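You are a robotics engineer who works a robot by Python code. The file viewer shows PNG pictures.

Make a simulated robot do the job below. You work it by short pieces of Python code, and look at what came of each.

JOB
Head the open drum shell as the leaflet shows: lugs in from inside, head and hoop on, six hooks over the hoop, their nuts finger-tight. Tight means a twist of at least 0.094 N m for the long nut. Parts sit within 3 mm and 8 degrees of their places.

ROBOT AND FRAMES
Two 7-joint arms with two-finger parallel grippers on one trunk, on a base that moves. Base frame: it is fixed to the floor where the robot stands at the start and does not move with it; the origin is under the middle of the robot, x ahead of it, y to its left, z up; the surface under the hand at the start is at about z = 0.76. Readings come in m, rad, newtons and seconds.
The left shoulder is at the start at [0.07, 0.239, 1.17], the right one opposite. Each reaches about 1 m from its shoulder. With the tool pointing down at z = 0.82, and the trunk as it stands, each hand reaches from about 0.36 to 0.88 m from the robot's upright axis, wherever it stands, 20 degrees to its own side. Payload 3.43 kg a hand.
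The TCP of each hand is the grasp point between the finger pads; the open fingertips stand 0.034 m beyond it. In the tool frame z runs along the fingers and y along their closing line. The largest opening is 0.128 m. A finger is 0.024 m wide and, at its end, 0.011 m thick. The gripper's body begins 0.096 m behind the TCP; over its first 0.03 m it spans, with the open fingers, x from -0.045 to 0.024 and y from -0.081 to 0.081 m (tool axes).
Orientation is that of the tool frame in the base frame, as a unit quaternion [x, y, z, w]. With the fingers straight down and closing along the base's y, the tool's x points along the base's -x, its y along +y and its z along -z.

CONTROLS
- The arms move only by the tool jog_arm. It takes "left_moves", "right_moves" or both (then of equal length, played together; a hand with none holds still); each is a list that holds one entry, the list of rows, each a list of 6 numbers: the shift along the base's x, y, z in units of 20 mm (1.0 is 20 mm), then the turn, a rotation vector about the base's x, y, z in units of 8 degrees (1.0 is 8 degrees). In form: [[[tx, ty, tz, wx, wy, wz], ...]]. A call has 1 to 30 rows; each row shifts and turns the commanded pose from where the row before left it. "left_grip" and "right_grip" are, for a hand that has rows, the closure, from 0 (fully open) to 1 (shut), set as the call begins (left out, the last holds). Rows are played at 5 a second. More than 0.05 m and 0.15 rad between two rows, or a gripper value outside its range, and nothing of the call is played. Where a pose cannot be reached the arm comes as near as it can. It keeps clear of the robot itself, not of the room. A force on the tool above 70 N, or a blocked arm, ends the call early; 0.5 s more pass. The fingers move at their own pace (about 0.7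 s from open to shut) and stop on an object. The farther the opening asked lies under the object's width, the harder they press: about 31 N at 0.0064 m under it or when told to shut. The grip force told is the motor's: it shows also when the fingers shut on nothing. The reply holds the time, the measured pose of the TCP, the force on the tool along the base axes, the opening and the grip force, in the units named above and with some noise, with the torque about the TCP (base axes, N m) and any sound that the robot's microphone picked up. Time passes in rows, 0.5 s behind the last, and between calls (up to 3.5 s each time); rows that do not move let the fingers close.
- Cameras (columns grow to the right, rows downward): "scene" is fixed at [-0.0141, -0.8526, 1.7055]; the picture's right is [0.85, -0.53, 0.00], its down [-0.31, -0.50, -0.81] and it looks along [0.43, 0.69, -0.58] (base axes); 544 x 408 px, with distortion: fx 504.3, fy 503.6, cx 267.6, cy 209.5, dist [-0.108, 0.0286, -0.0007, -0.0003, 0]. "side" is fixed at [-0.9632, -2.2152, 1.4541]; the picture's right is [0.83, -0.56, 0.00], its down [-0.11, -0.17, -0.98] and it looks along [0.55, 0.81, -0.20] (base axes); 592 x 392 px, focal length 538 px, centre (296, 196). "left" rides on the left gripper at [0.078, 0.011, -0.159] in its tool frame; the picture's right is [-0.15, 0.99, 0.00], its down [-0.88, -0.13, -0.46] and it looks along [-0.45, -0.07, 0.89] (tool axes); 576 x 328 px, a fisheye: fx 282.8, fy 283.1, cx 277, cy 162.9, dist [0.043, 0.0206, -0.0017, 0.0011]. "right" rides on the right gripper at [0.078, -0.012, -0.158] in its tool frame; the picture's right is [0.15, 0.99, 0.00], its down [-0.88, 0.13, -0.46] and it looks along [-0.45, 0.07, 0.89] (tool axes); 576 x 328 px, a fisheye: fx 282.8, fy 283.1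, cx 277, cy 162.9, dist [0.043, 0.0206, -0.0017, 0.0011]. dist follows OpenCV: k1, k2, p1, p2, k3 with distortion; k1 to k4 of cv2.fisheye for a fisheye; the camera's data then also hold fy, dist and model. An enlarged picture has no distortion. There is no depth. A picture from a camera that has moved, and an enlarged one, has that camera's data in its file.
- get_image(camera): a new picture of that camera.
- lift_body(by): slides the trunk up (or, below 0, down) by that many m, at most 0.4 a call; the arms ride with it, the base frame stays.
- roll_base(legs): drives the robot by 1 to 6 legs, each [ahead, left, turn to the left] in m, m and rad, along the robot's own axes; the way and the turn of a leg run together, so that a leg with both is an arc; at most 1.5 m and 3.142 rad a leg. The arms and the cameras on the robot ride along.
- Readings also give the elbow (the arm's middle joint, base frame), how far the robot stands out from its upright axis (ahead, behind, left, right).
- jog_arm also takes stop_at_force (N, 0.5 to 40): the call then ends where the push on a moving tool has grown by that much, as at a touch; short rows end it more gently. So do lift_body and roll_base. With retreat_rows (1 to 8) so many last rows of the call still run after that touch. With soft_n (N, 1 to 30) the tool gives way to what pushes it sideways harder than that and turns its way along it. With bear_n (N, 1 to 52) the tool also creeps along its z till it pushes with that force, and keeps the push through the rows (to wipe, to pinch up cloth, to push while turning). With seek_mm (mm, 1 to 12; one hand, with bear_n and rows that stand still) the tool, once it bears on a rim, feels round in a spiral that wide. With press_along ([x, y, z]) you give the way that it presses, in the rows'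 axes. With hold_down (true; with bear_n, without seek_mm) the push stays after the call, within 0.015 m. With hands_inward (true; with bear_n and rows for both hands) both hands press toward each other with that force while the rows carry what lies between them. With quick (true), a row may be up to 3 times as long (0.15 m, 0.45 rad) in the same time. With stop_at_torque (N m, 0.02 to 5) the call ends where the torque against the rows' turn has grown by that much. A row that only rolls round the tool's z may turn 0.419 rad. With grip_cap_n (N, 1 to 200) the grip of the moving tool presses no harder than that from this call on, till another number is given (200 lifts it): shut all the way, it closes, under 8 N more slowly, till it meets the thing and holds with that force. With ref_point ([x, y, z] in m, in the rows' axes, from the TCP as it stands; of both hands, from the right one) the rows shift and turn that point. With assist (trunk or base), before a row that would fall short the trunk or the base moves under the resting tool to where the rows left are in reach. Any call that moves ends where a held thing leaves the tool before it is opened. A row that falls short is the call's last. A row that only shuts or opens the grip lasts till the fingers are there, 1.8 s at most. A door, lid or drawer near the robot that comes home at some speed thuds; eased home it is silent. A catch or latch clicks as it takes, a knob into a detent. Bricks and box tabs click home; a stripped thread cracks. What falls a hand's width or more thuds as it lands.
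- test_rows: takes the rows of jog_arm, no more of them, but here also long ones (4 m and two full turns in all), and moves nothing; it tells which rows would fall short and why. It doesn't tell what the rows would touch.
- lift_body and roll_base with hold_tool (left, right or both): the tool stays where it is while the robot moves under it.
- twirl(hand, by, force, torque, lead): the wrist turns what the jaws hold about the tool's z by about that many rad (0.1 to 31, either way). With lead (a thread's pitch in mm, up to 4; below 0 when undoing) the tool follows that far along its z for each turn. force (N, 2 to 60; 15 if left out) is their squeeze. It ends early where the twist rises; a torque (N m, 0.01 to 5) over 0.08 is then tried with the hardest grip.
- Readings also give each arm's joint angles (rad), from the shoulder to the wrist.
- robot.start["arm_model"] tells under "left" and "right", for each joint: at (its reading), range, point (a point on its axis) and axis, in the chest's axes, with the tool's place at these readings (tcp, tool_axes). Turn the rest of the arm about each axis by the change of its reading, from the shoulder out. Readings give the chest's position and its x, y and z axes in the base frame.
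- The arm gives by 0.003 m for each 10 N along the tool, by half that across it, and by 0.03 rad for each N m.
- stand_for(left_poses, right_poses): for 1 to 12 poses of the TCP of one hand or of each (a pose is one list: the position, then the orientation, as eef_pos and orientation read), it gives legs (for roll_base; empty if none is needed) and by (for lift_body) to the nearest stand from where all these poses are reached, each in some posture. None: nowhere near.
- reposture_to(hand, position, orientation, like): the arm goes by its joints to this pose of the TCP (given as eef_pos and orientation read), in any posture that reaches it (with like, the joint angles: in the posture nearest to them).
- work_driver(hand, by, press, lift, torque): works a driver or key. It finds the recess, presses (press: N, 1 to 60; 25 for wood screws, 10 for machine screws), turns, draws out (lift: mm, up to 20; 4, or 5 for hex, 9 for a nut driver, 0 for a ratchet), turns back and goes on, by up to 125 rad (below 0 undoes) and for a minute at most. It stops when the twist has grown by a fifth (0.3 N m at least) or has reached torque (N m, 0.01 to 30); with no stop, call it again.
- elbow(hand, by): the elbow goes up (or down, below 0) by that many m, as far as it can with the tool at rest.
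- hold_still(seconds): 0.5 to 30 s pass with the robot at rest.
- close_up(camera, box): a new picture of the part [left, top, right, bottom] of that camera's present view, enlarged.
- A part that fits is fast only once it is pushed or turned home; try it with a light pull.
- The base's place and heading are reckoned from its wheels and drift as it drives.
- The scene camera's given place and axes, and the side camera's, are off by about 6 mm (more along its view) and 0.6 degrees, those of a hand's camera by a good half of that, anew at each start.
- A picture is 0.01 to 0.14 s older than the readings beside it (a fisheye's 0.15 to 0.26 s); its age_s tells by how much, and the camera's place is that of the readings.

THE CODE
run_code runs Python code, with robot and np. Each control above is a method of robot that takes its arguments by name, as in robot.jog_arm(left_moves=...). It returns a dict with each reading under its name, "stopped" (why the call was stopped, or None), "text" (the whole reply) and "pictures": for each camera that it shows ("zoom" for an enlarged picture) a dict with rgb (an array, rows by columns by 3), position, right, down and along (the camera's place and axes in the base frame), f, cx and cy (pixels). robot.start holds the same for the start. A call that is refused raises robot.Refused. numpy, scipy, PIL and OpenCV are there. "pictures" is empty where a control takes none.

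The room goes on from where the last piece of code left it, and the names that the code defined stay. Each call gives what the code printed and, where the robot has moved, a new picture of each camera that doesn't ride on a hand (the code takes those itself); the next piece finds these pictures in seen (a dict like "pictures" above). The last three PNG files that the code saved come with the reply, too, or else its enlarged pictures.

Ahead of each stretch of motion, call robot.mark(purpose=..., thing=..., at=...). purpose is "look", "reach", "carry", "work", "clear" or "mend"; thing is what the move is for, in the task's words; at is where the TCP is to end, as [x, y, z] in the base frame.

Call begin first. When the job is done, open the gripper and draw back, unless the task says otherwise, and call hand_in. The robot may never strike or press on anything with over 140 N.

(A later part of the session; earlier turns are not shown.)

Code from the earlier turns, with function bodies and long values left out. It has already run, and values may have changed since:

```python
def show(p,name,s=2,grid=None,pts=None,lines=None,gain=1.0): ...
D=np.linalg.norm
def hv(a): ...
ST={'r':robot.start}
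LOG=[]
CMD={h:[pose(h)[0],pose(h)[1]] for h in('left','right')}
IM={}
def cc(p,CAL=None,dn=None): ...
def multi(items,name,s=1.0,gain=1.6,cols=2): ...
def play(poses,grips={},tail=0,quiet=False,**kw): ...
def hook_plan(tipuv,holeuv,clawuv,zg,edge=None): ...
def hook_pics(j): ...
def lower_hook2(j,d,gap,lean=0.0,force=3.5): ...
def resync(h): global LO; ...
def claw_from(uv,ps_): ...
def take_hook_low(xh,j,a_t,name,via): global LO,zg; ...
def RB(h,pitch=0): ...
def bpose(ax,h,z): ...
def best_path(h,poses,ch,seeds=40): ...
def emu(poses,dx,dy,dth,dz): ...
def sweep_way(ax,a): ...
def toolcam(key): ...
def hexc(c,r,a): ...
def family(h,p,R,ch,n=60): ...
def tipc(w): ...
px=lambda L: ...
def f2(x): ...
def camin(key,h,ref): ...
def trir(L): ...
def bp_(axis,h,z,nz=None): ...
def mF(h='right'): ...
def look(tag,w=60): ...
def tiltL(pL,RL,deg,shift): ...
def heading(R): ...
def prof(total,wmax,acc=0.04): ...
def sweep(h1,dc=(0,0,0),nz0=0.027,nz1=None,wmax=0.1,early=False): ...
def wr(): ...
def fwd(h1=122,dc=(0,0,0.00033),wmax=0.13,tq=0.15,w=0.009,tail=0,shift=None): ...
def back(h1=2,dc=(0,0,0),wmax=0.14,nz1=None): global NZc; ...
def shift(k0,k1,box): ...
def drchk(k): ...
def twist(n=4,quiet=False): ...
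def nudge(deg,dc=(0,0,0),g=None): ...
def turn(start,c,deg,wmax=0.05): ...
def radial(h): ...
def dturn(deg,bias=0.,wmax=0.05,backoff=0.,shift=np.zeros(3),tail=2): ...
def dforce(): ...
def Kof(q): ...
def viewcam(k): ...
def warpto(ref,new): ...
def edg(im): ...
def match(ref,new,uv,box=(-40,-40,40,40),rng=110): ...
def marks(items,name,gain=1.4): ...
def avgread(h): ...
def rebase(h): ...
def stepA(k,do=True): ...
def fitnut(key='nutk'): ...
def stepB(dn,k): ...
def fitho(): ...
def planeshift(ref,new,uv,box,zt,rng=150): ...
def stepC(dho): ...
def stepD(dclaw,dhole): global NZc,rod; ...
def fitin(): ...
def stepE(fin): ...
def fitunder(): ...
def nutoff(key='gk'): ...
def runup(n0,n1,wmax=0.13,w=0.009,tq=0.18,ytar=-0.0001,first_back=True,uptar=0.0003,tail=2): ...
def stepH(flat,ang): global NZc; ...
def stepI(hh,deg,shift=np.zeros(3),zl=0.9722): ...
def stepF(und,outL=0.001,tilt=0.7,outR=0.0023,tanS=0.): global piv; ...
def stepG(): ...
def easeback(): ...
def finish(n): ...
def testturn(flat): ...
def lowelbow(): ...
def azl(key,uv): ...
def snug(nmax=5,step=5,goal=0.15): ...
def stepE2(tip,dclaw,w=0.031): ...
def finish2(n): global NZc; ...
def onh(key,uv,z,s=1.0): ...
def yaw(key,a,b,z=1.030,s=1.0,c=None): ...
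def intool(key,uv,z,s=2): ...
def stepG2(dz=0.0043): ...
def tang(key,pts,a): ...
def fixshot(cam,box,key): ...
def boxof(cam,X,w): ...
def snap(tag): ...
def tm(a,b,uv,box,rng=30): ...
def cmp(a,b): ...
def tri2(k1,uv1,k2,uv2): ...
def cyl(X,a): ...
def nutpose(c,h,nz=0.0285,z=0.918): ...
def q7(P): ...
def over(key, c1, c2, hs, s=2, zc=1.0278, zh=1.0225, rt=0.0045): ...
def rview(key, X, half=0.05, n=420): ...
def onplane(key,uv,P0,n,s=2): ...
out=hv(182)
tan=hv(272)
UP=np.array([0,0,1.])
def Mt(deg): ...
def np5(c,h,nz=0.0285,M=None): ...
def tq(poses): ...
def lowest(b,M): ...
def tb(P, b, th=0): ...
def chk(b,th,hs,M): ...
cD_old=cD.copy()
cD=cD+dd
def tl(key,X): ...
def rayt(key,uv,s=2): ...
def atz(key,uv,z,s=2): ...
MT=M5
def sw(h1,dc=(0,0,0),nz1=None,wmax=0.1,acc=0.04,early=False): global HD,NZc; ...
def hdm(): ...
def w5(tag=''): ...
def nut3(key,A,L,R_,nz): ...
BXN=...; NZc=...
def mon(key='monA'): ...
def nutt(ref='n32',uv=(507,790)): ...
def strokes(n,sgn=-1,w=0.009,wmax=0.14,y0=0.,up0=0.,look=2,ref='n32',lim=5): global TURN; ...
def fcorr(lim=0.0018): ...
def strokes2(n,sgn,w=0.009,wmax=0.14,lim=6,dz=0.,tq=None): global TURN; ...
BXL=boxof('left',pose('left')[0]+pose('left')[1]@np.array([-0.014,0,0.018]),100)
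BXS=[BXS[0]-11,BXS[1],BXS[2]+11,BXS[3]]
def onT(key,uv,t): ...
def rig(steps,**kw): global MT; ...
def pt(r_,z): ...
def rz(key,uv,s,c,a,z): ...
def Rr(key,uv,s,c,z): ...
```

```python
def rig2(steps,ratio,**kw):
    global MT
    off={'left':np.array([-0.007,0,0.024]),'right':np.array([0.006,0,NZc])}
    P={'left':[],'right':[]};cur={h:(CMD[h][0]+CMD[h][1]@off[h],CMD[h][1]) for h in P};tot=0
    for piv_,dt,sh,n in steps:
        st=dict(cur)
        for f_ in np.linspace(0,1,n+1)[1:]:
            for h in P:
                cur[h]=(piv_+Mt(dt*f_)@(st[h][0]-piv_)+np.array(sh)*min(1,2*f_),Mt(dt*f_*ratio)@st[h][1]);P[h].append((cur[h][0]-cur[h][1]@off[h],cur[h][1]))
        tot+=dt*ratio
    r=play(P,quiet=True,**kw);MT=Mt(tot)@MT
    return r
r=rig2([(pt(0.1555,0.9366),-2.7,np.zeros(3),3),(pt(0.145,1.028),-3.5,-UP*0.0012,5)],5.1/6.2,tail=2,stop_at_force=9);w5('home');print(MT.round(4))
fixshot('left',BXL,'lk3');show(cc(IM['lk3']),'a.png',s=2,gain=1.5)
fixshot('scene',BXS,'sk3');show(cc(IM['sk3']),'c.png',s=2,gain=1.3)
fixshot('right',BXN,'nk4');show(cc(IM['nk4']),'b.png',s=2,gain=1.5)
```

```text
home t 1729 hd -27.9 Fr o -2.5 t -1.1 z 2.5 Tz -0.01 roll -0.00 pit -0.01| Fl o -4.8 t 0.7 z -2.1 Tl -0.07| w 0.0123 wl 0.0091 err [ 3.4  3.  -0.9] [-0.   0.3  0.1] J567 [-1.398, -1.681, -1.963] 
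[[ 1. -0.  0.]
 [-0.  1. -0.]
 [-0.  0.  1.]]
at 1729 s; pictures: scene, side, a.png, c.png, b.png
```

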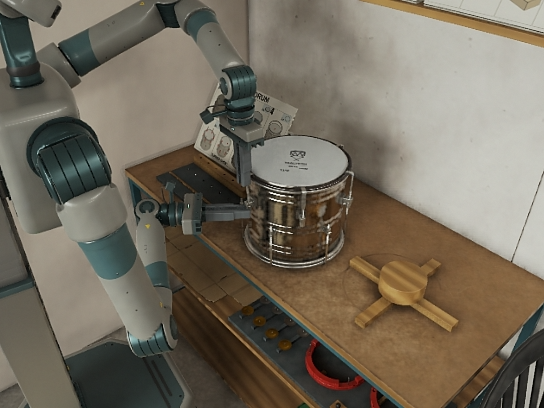

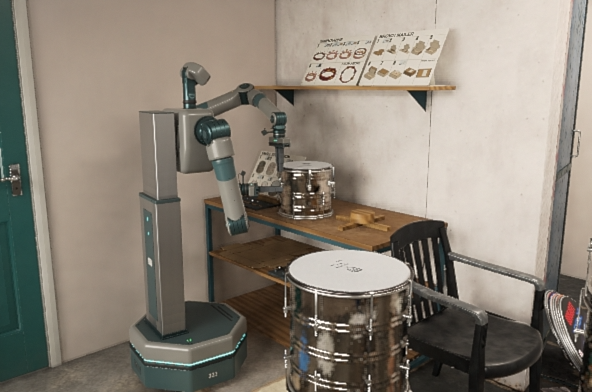

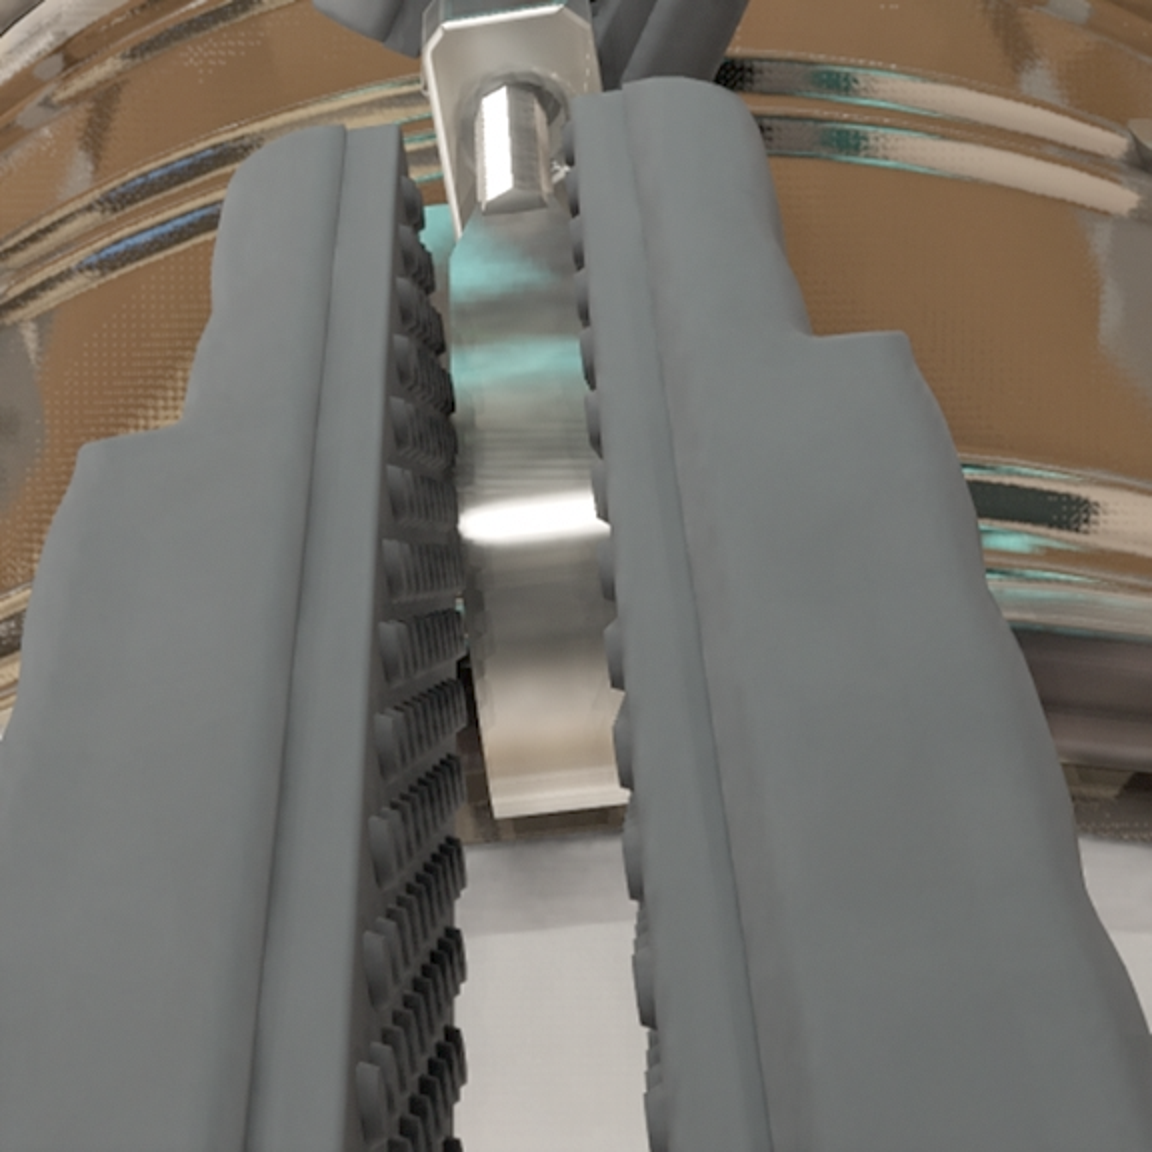

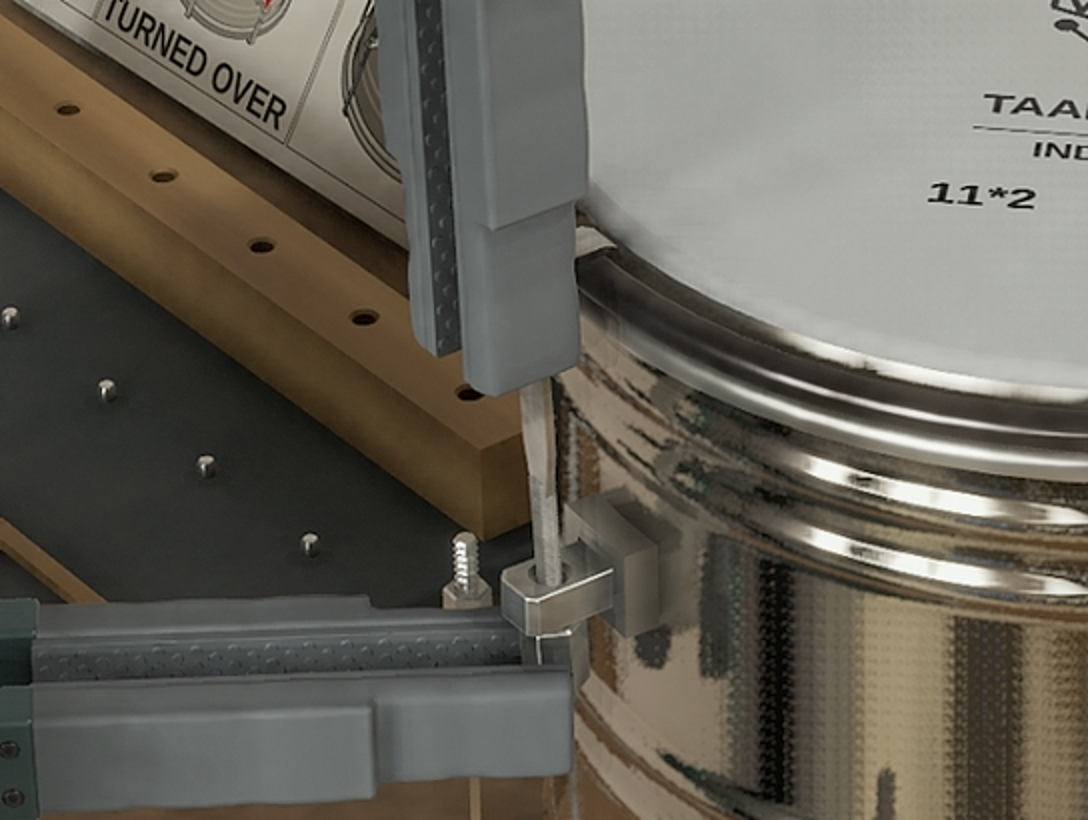

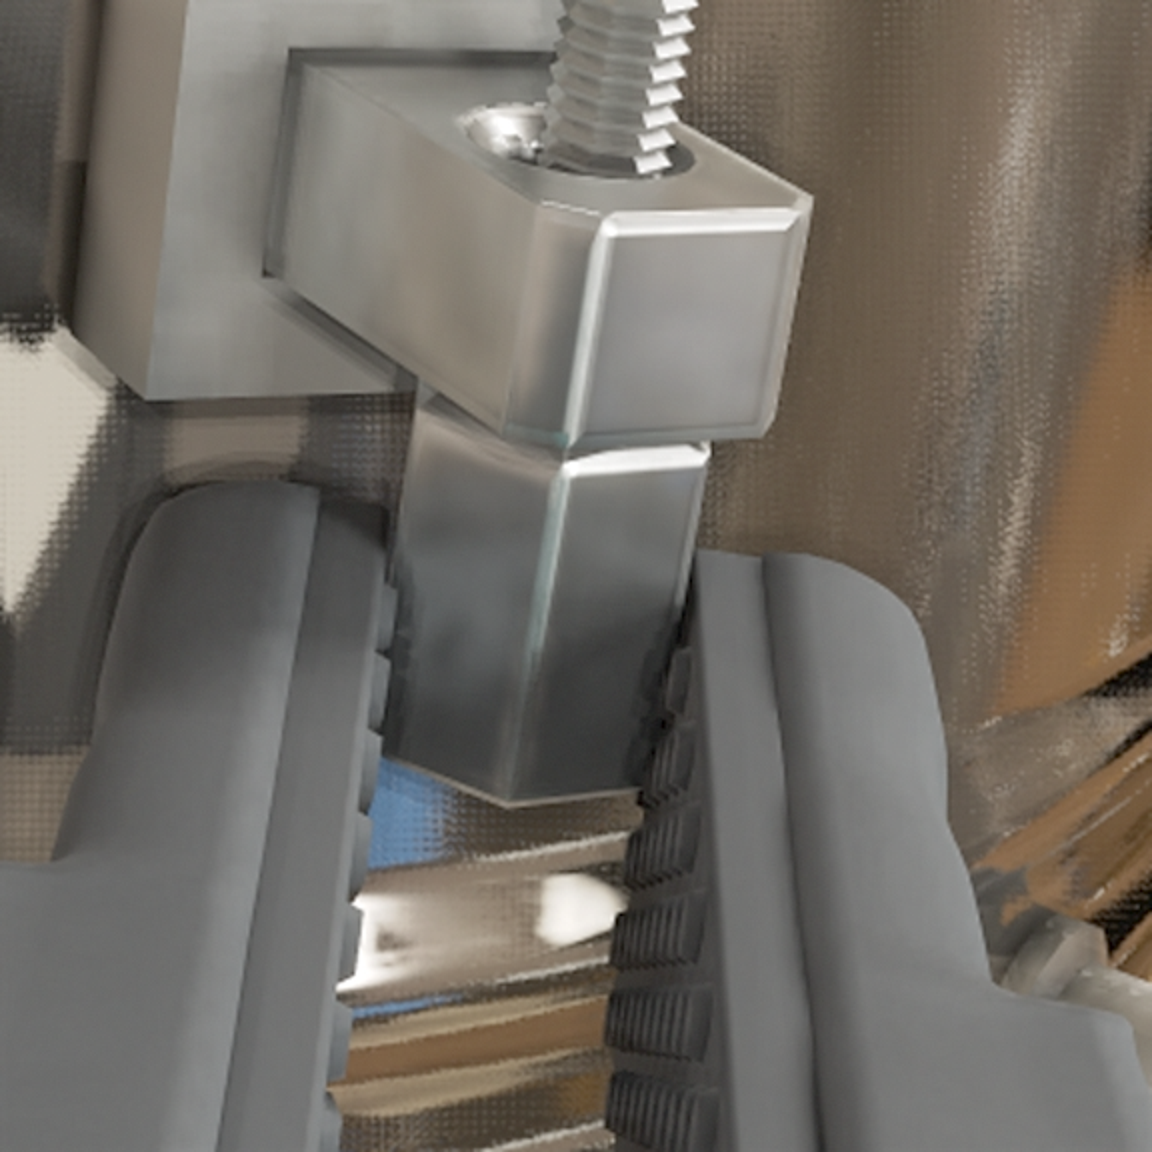

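```python
key='lk3';k=IM[key]
print('tcp',cyl(k['tcp'],182),'tip %.1f'%rz(key,(560,810),2,cD,182,1.026),'edge %.1f'%rz(key,(560,838),2,cD,182,1.026),'hole %.1f'%rz(key,(515,72),2,cD,182,0.9465),'lug %.1f'%rz(key,(500,16),2,cD,182,0.9465))
for key,pts in [('nk4',[('boss low corner',(148,400),-0.0117),('lug side at boss',(284,280),-0.0065),('lug side top at boss',(304,66),-0.0065),('lug chamfer low',(503,437),-0.0065),('lug chamfer top',(539,203),-0.0065)])]:
    for nm,uv,t in pts: print(key,nm,cyl(onT(key,uv,t),182))
for kk,box in(('m_s5',None),('sk1',None),('sk3',None)): pass
multi([cc(IM['m_s5']),cc(IM['sk3'])],'a.png',s=1.5,gain=1.3,cols=2)
Ps=np.r_[cD_old[:2],0]+tan*0.0065
for key,pts in [('m_s5',[(665,549),(538,527),(622,493)]),('sk1',[(660,622),(543,599),(612,570)]),('sk3',[(660,622),(536,601),(612,570)])]:
    print(key,[ '%.1f/%.1f'%((onplane(key,uv,Ps,tan)-cD_old)@out*1e3,onplane(key,uv,Ps,tan)[2]*1e3) for uv in pts])
print(mon())
```

```text
tcp r 169.8 t 0.1 z 1042.8 tip 140.1 edge 138.0 hole 162.4 lug 167.2
nk4 boss low corner r 144.1 t -11.7 z 930.8
nk4 lug side at boss r 146.2 t -6.5 z 937.2
nk4 lug side top at boss r 145.7 t -6.5 z 947.0
nk4 lug chamfer low r 167.4 t -6.5 z 937.5
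nk4 lug chamfer top r 167.5 t -6.5 z 947.8
m_s5 ['131.1/925.2', '165.0/944.5', '142.4/945.2']
sk1 ['130.3/925.6', '160.7/943.7', '142.6/944.5']
sk3 ['130.3/925.6', '162.5/943.9', '142.6/944.5']
{'h6': array([1.8, 0.7]), 'h1': array([1.4, 0.5]), 'txt': array([1.1, 0.2])}
at 1729 s; pictures: a.png
```

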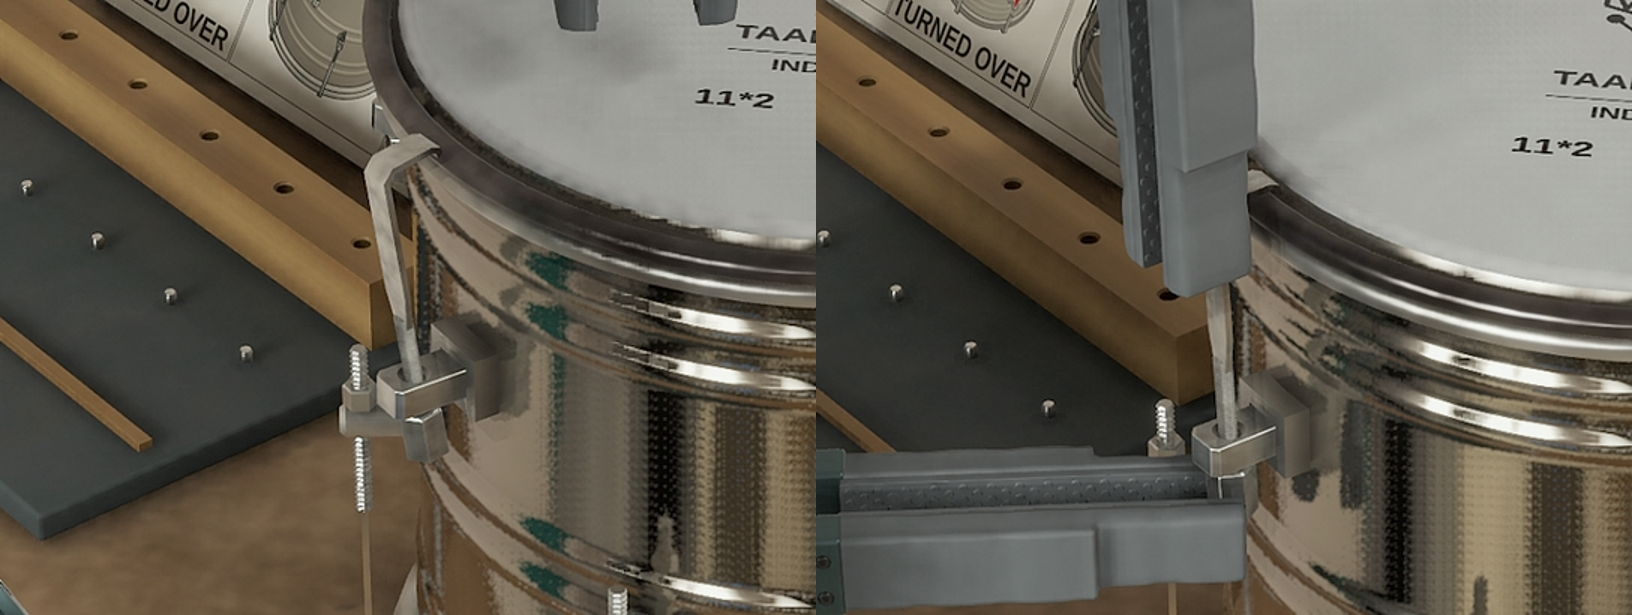

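```python
print(cyl(CMD['left'][0],182),cyl(CMD['right'][0]+CMD['right'][1][:,2]*NZc,182))
pL,RL=CMD['left'];pR,RR=CMD['right']
fs=(0.35,0.7,1.0)
r=play({'left':[(pL-out*0.0007*f,RL) for f in fs],'right':[(pR+(out*0.0015+UP*0.0003)*f,RR) for f in fs]},quiet=True,tail=3,stop_at_force=8);w5('pull')
fixshot('left',BXL,'lk4');fixshot('scene',BXS,'sk4');fixshot('right',BXN,'nk5')
multi([cc(IM[k]) for k in('lk3','lk4','nk4','nk5')],'a.png',s=1.2,gain=1.5,cols=2)
print('lug vs boss (right cam)',tm('nk4','nk5',(680,320),(-150,-130,140,110)),tm('nk4','nk5',(200,330),(-100,-80,110,90)))
print('scene lug',tm('sk3','sk4',(530,596),(-36,-36,30,34)),'boss',tm('sk3','sk4',(640,560),(-30,-60,34,80)))
```

```text
r 170.5 t 1.2 z 1042.7 r 163.3 t 2.9 z 916.9
pull t 1730 hd -27.7 Fr o -3.2 t -0.6 z 1.4 Tz 0.03 roll 0.02 pit -0.07| Fl o -3.9 t -0.0 z 0.6 Tl 0.00| w 0.0123 wl 0.0091 err [ 2.1  3.1 -0.5] [0.  0.4 0.3] J567 [-1.4, -1.681, -1.963] 
lug vs boss (right cam) (array([-4.2,  1. ]), 0.95) (array([-8. , -9.4]), 0.79)
scene lug (array([-3.8,  0.7]), 0.89) boss (array([0., 0.]), 0.94)
at 1730 s; pictures: scene, side, a.png
```

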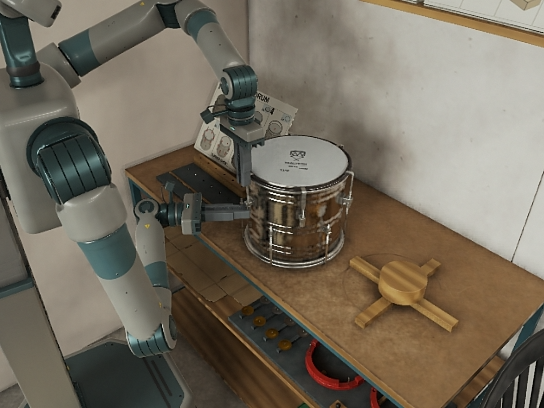

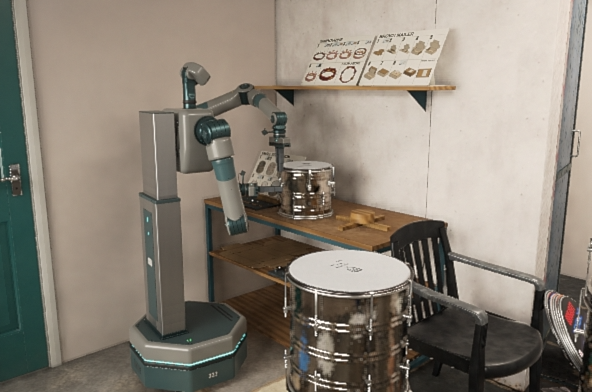

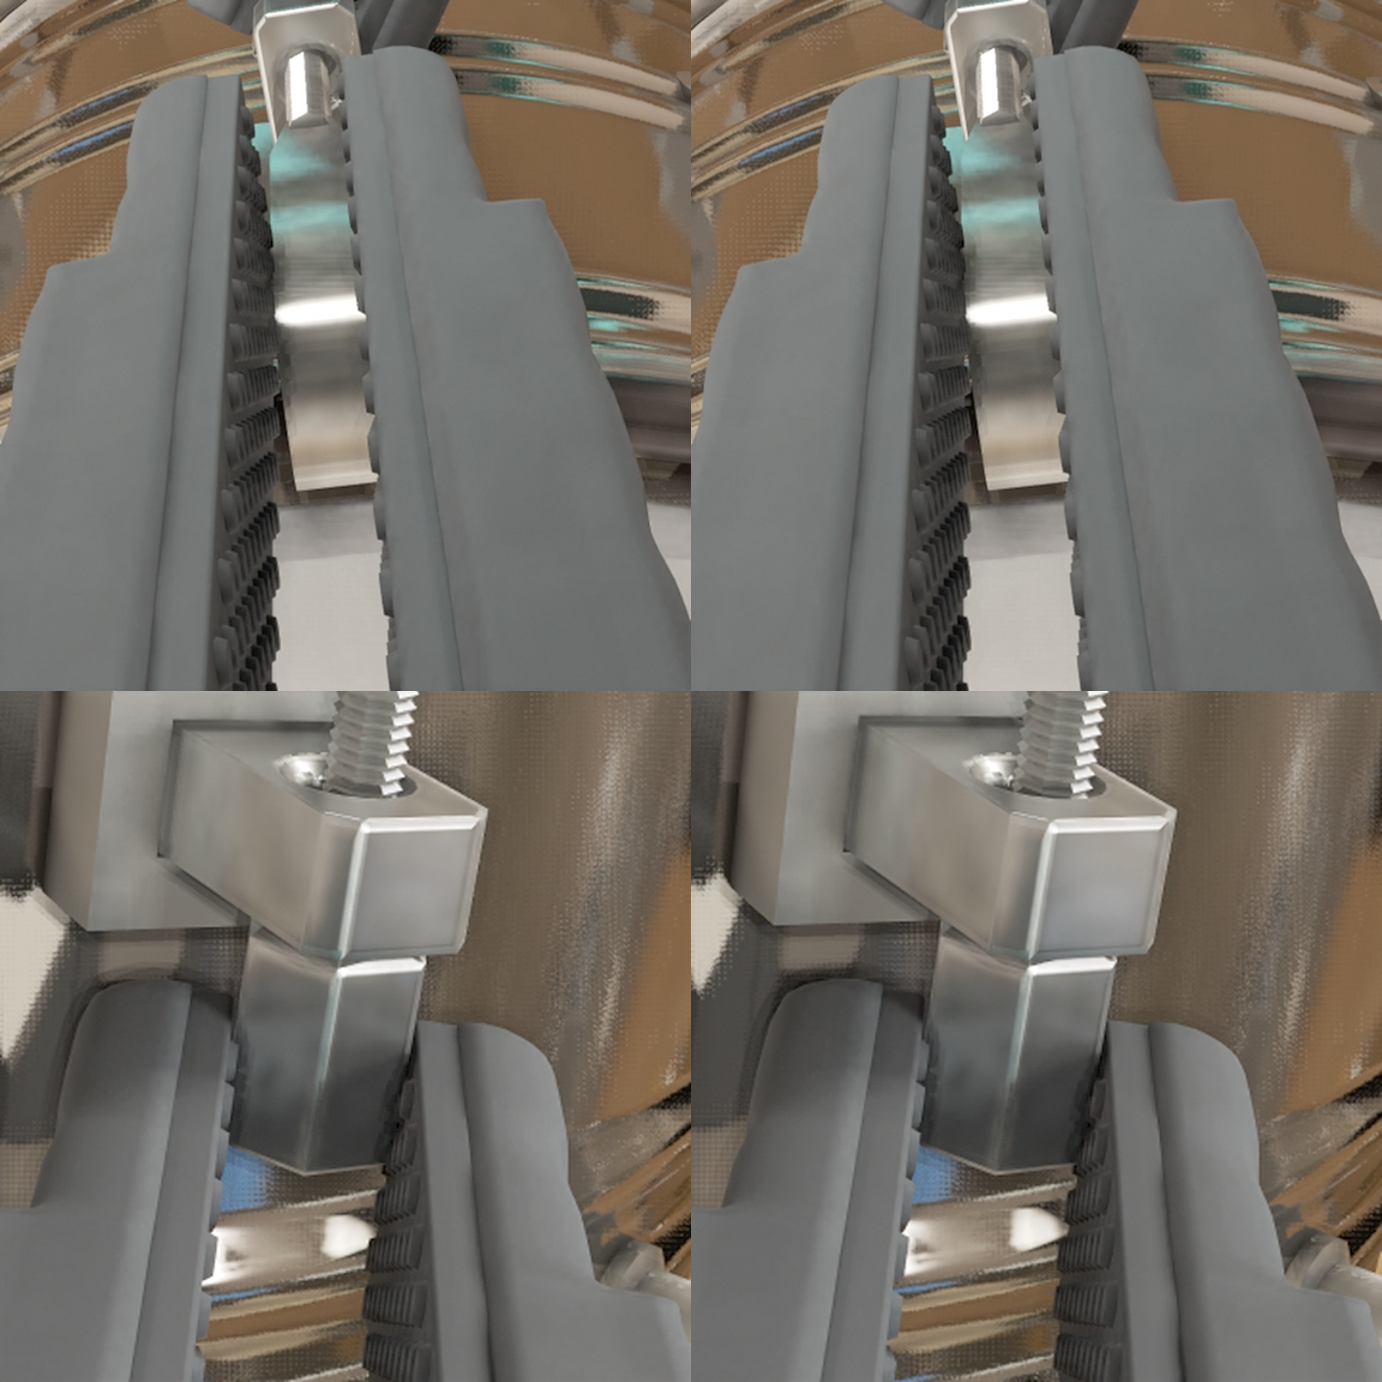

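```python
def line(r=None):
    r=r or ST['r'];O=np.r_[(cD+out*0.160)[:2],0.946];Ft=np.zeros(3);Mo=np.zeros(3)
    for h in('left','right'):
        F=np.array(r.get(h+'_mean force',r[h+'_ft_force']));T=np.array(r[h+'_ft_torque']);p=np.array(r[h+'_eef_pos'])
        Ft+=F;Mo+=T+np.cross(p-O,F)
    # moment about tan = dz*Fout - dr*Fz
    ft=(Mo@tan-0.015*Ft[2])/0.081
    print('sum out %.1f tan %.1f z %.1f | M %.3f -> at claw %.1f, at lug %.1f'%(Ft@out,Ft@tan,Ft[2],Mo@tan,ft,Ft@out-ft))
line(LOG[-2]);line()
print(ST['r']['left_ft_torque'],ST['r']['right_ft_torque'])
```

```text
sum out -7.4 tan -0.4 z 0.3 | M -0.434 -> at claw -5.4, at lug -1.9
sum out -7.1 tan -0.6 z 2.0 | M -0.449 -> at claw -5.9, at lug -1.2
[-0.08, 0.08, 0.0] [0.05, 0.05, 0.09]
at 1730 s; pictures: none, as the robot has not moved
```

```python
pL,RL=CMD['left'];pR,RR=CMD['right']
r=play({'left':[(pL-out*0.0011*f,RL) for f in fs],'right':[(pR+(out*0.0017)*f,RR) for f in fs]},quiet=True,tail=3,stop_at_force=8);w5('pull');line()
fixshot('left',BXL,'lk5');fixshot('scene',BXS,'sk5');fixshot('right',BXN,'nk6')
multi([cc(IM[k]) for k in('lk4','lk5','nk5','nk6')],'a.png',s=1.2,gain=1.5,cols=2)
print('lug vs boss (right cam)',tm('nk4','nk6',(680,320),(-150,-130,140,110)),tm('nk4','nk6',(200,330),(-100,-80,110,90)))
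print('scene lug',tm('sk3','sk5',(530,596),(-36,-36,30,34)),'boss',tm('sk3','sk5',(640,560),(-30,-60,34,80)))
show(cc(IM['sk5']),'c.png',s=2,gain=1.3)
```

```text
pull t 1732 hd -27.7 Fr o -3.5 t -0.8 z 1.1 Tz -0.01 roll -0.05 pit -0.04| Fl o -1.2 t 0.1 z 0.2 Tl -0.02| w 0.0123 wl 0.0091 err [ 2.7  3.4 -0.8] [-0.1  0.4  0.3] J567 [-1.403, -1.682, -1.967] 
sum out -4.7 tan -0.7 z 1.3 | M -0.281 -> at claw -3.7, at lug -1.0
lug vs boss (right cam) (array([-9.7,  0.6]), 0.95) (array([-29.5, -25.1]), 0.72)
scene lug (array([-11.8,   3.7]), 0.85) boss (array([ 0.1, -0.1]), 0.88)
at 1732 s; pictures: scene, side, a.png, c.png
```

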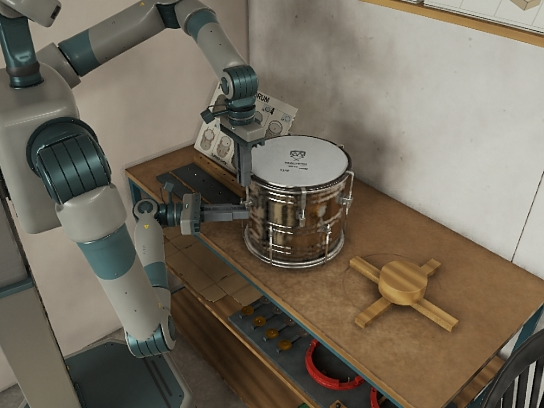

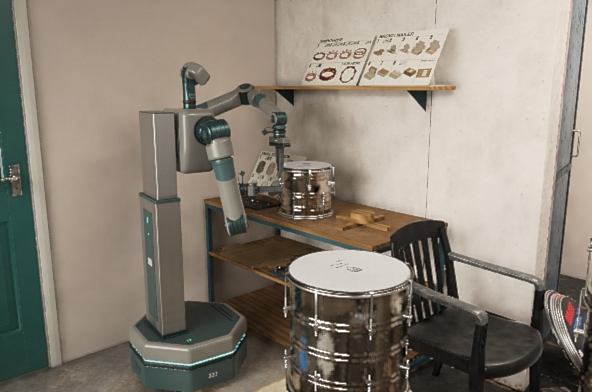

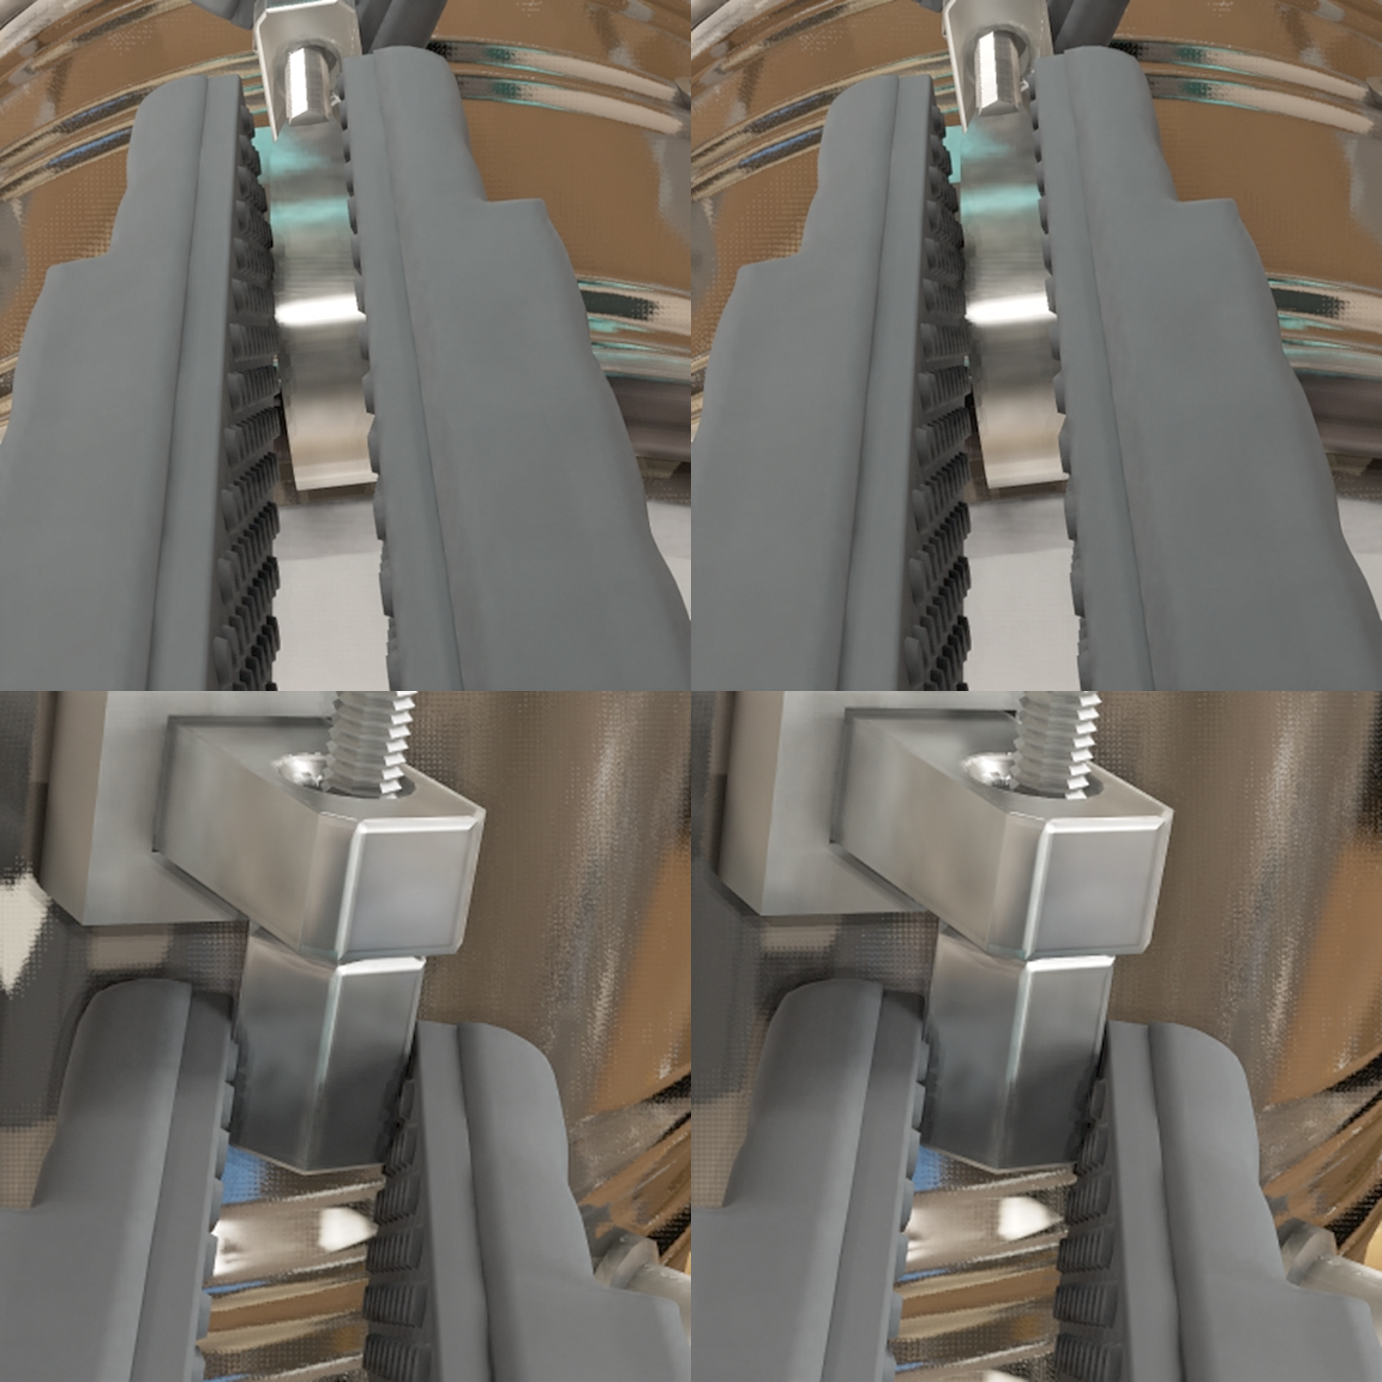

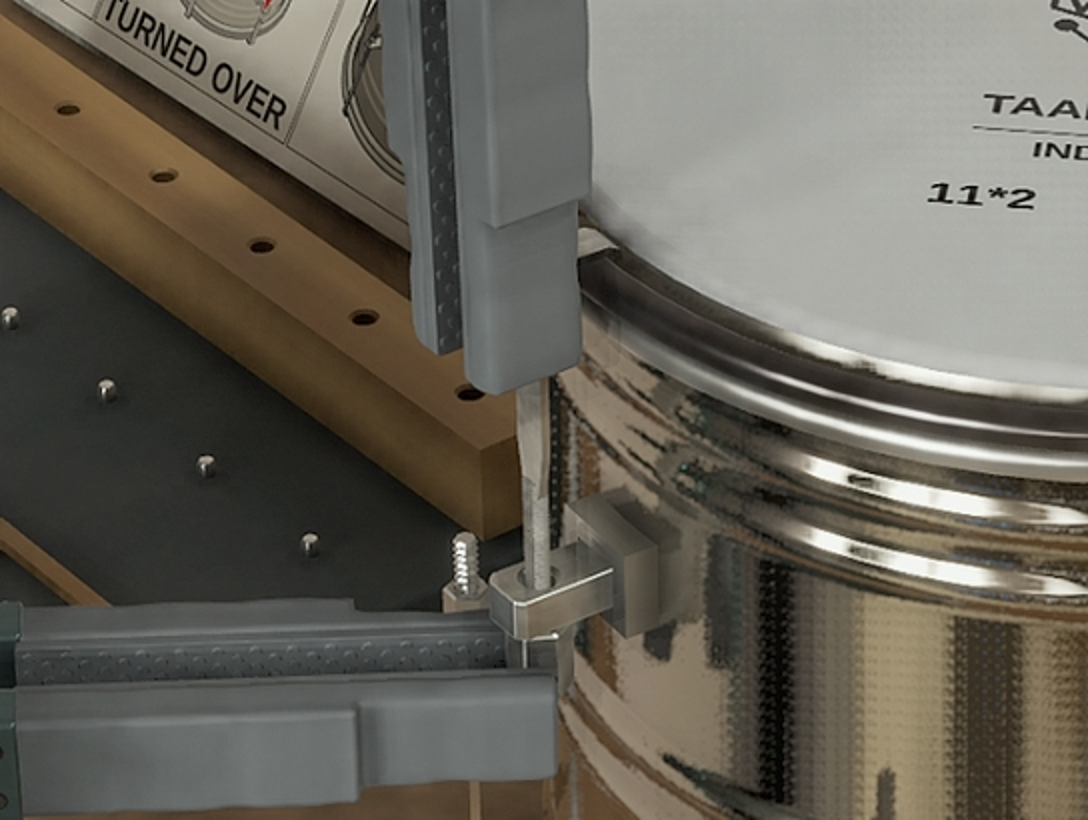

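```python
pL,RL=CMD['left'];pR,RR=CMD['right']
r=play({'left':[(pL-out*0.0004*f,RL) for f in fs],'right':[(pR+(out*0.0012)*f,RR) for f in fs]},quiet=True,tail=3,stop_at_force=8);w5('pull');line()
fixshot('left',BXL,'lk6');fixshot('scene',BXS,'sk6');fixshot('right',BXN,'nk7')
multi([cc(IM[k]) for k in('lk5','lk6','nk6','nk7')],'a.png',s=1.2,gain=1.5,cols=2)
print('lug vs boss (right cam)',tm('nk6','nk7',(680,320),(-150,-130,140,110)),tm('nk6','nk7',(170,310),(-100,-80,110,90)))
print('scene lug',tm('sk5','sk6',(520,600),(-36,-36,30,34)),'boss',tm('sk5','sk6',(640,560),(-30,-60,34,80)))
```

```text
pull t 1733 hd -27.7 Fr o -3.9 t -0.8 z 1.4 Tz -0.00 roll -0.07 pit -0.10| Fl o -0.4 t 0.4 z 0.5 Tl -0.04| w 0.0123 wl 0.0091 err [ 3.1  2.9 -0.4] [-0.1  0.5  0.3] J567 [-1.407, -1.682, -1.969] 
sum out -4.4 tan -0.5 z 1.9 | M -0.245 -> at claw -3.4, at lug -1.0
lug vs boss (right cam) (array([-1.7,  2.4]), 0.98) (array([-7.8, -4.8]), 0.93)
scene lug (array([-4. ,  1.3]), 0.9) boss (array([ 0.1, -0.1]), 0.98)
at 1733 s; pictures: scene, side, a.png
```

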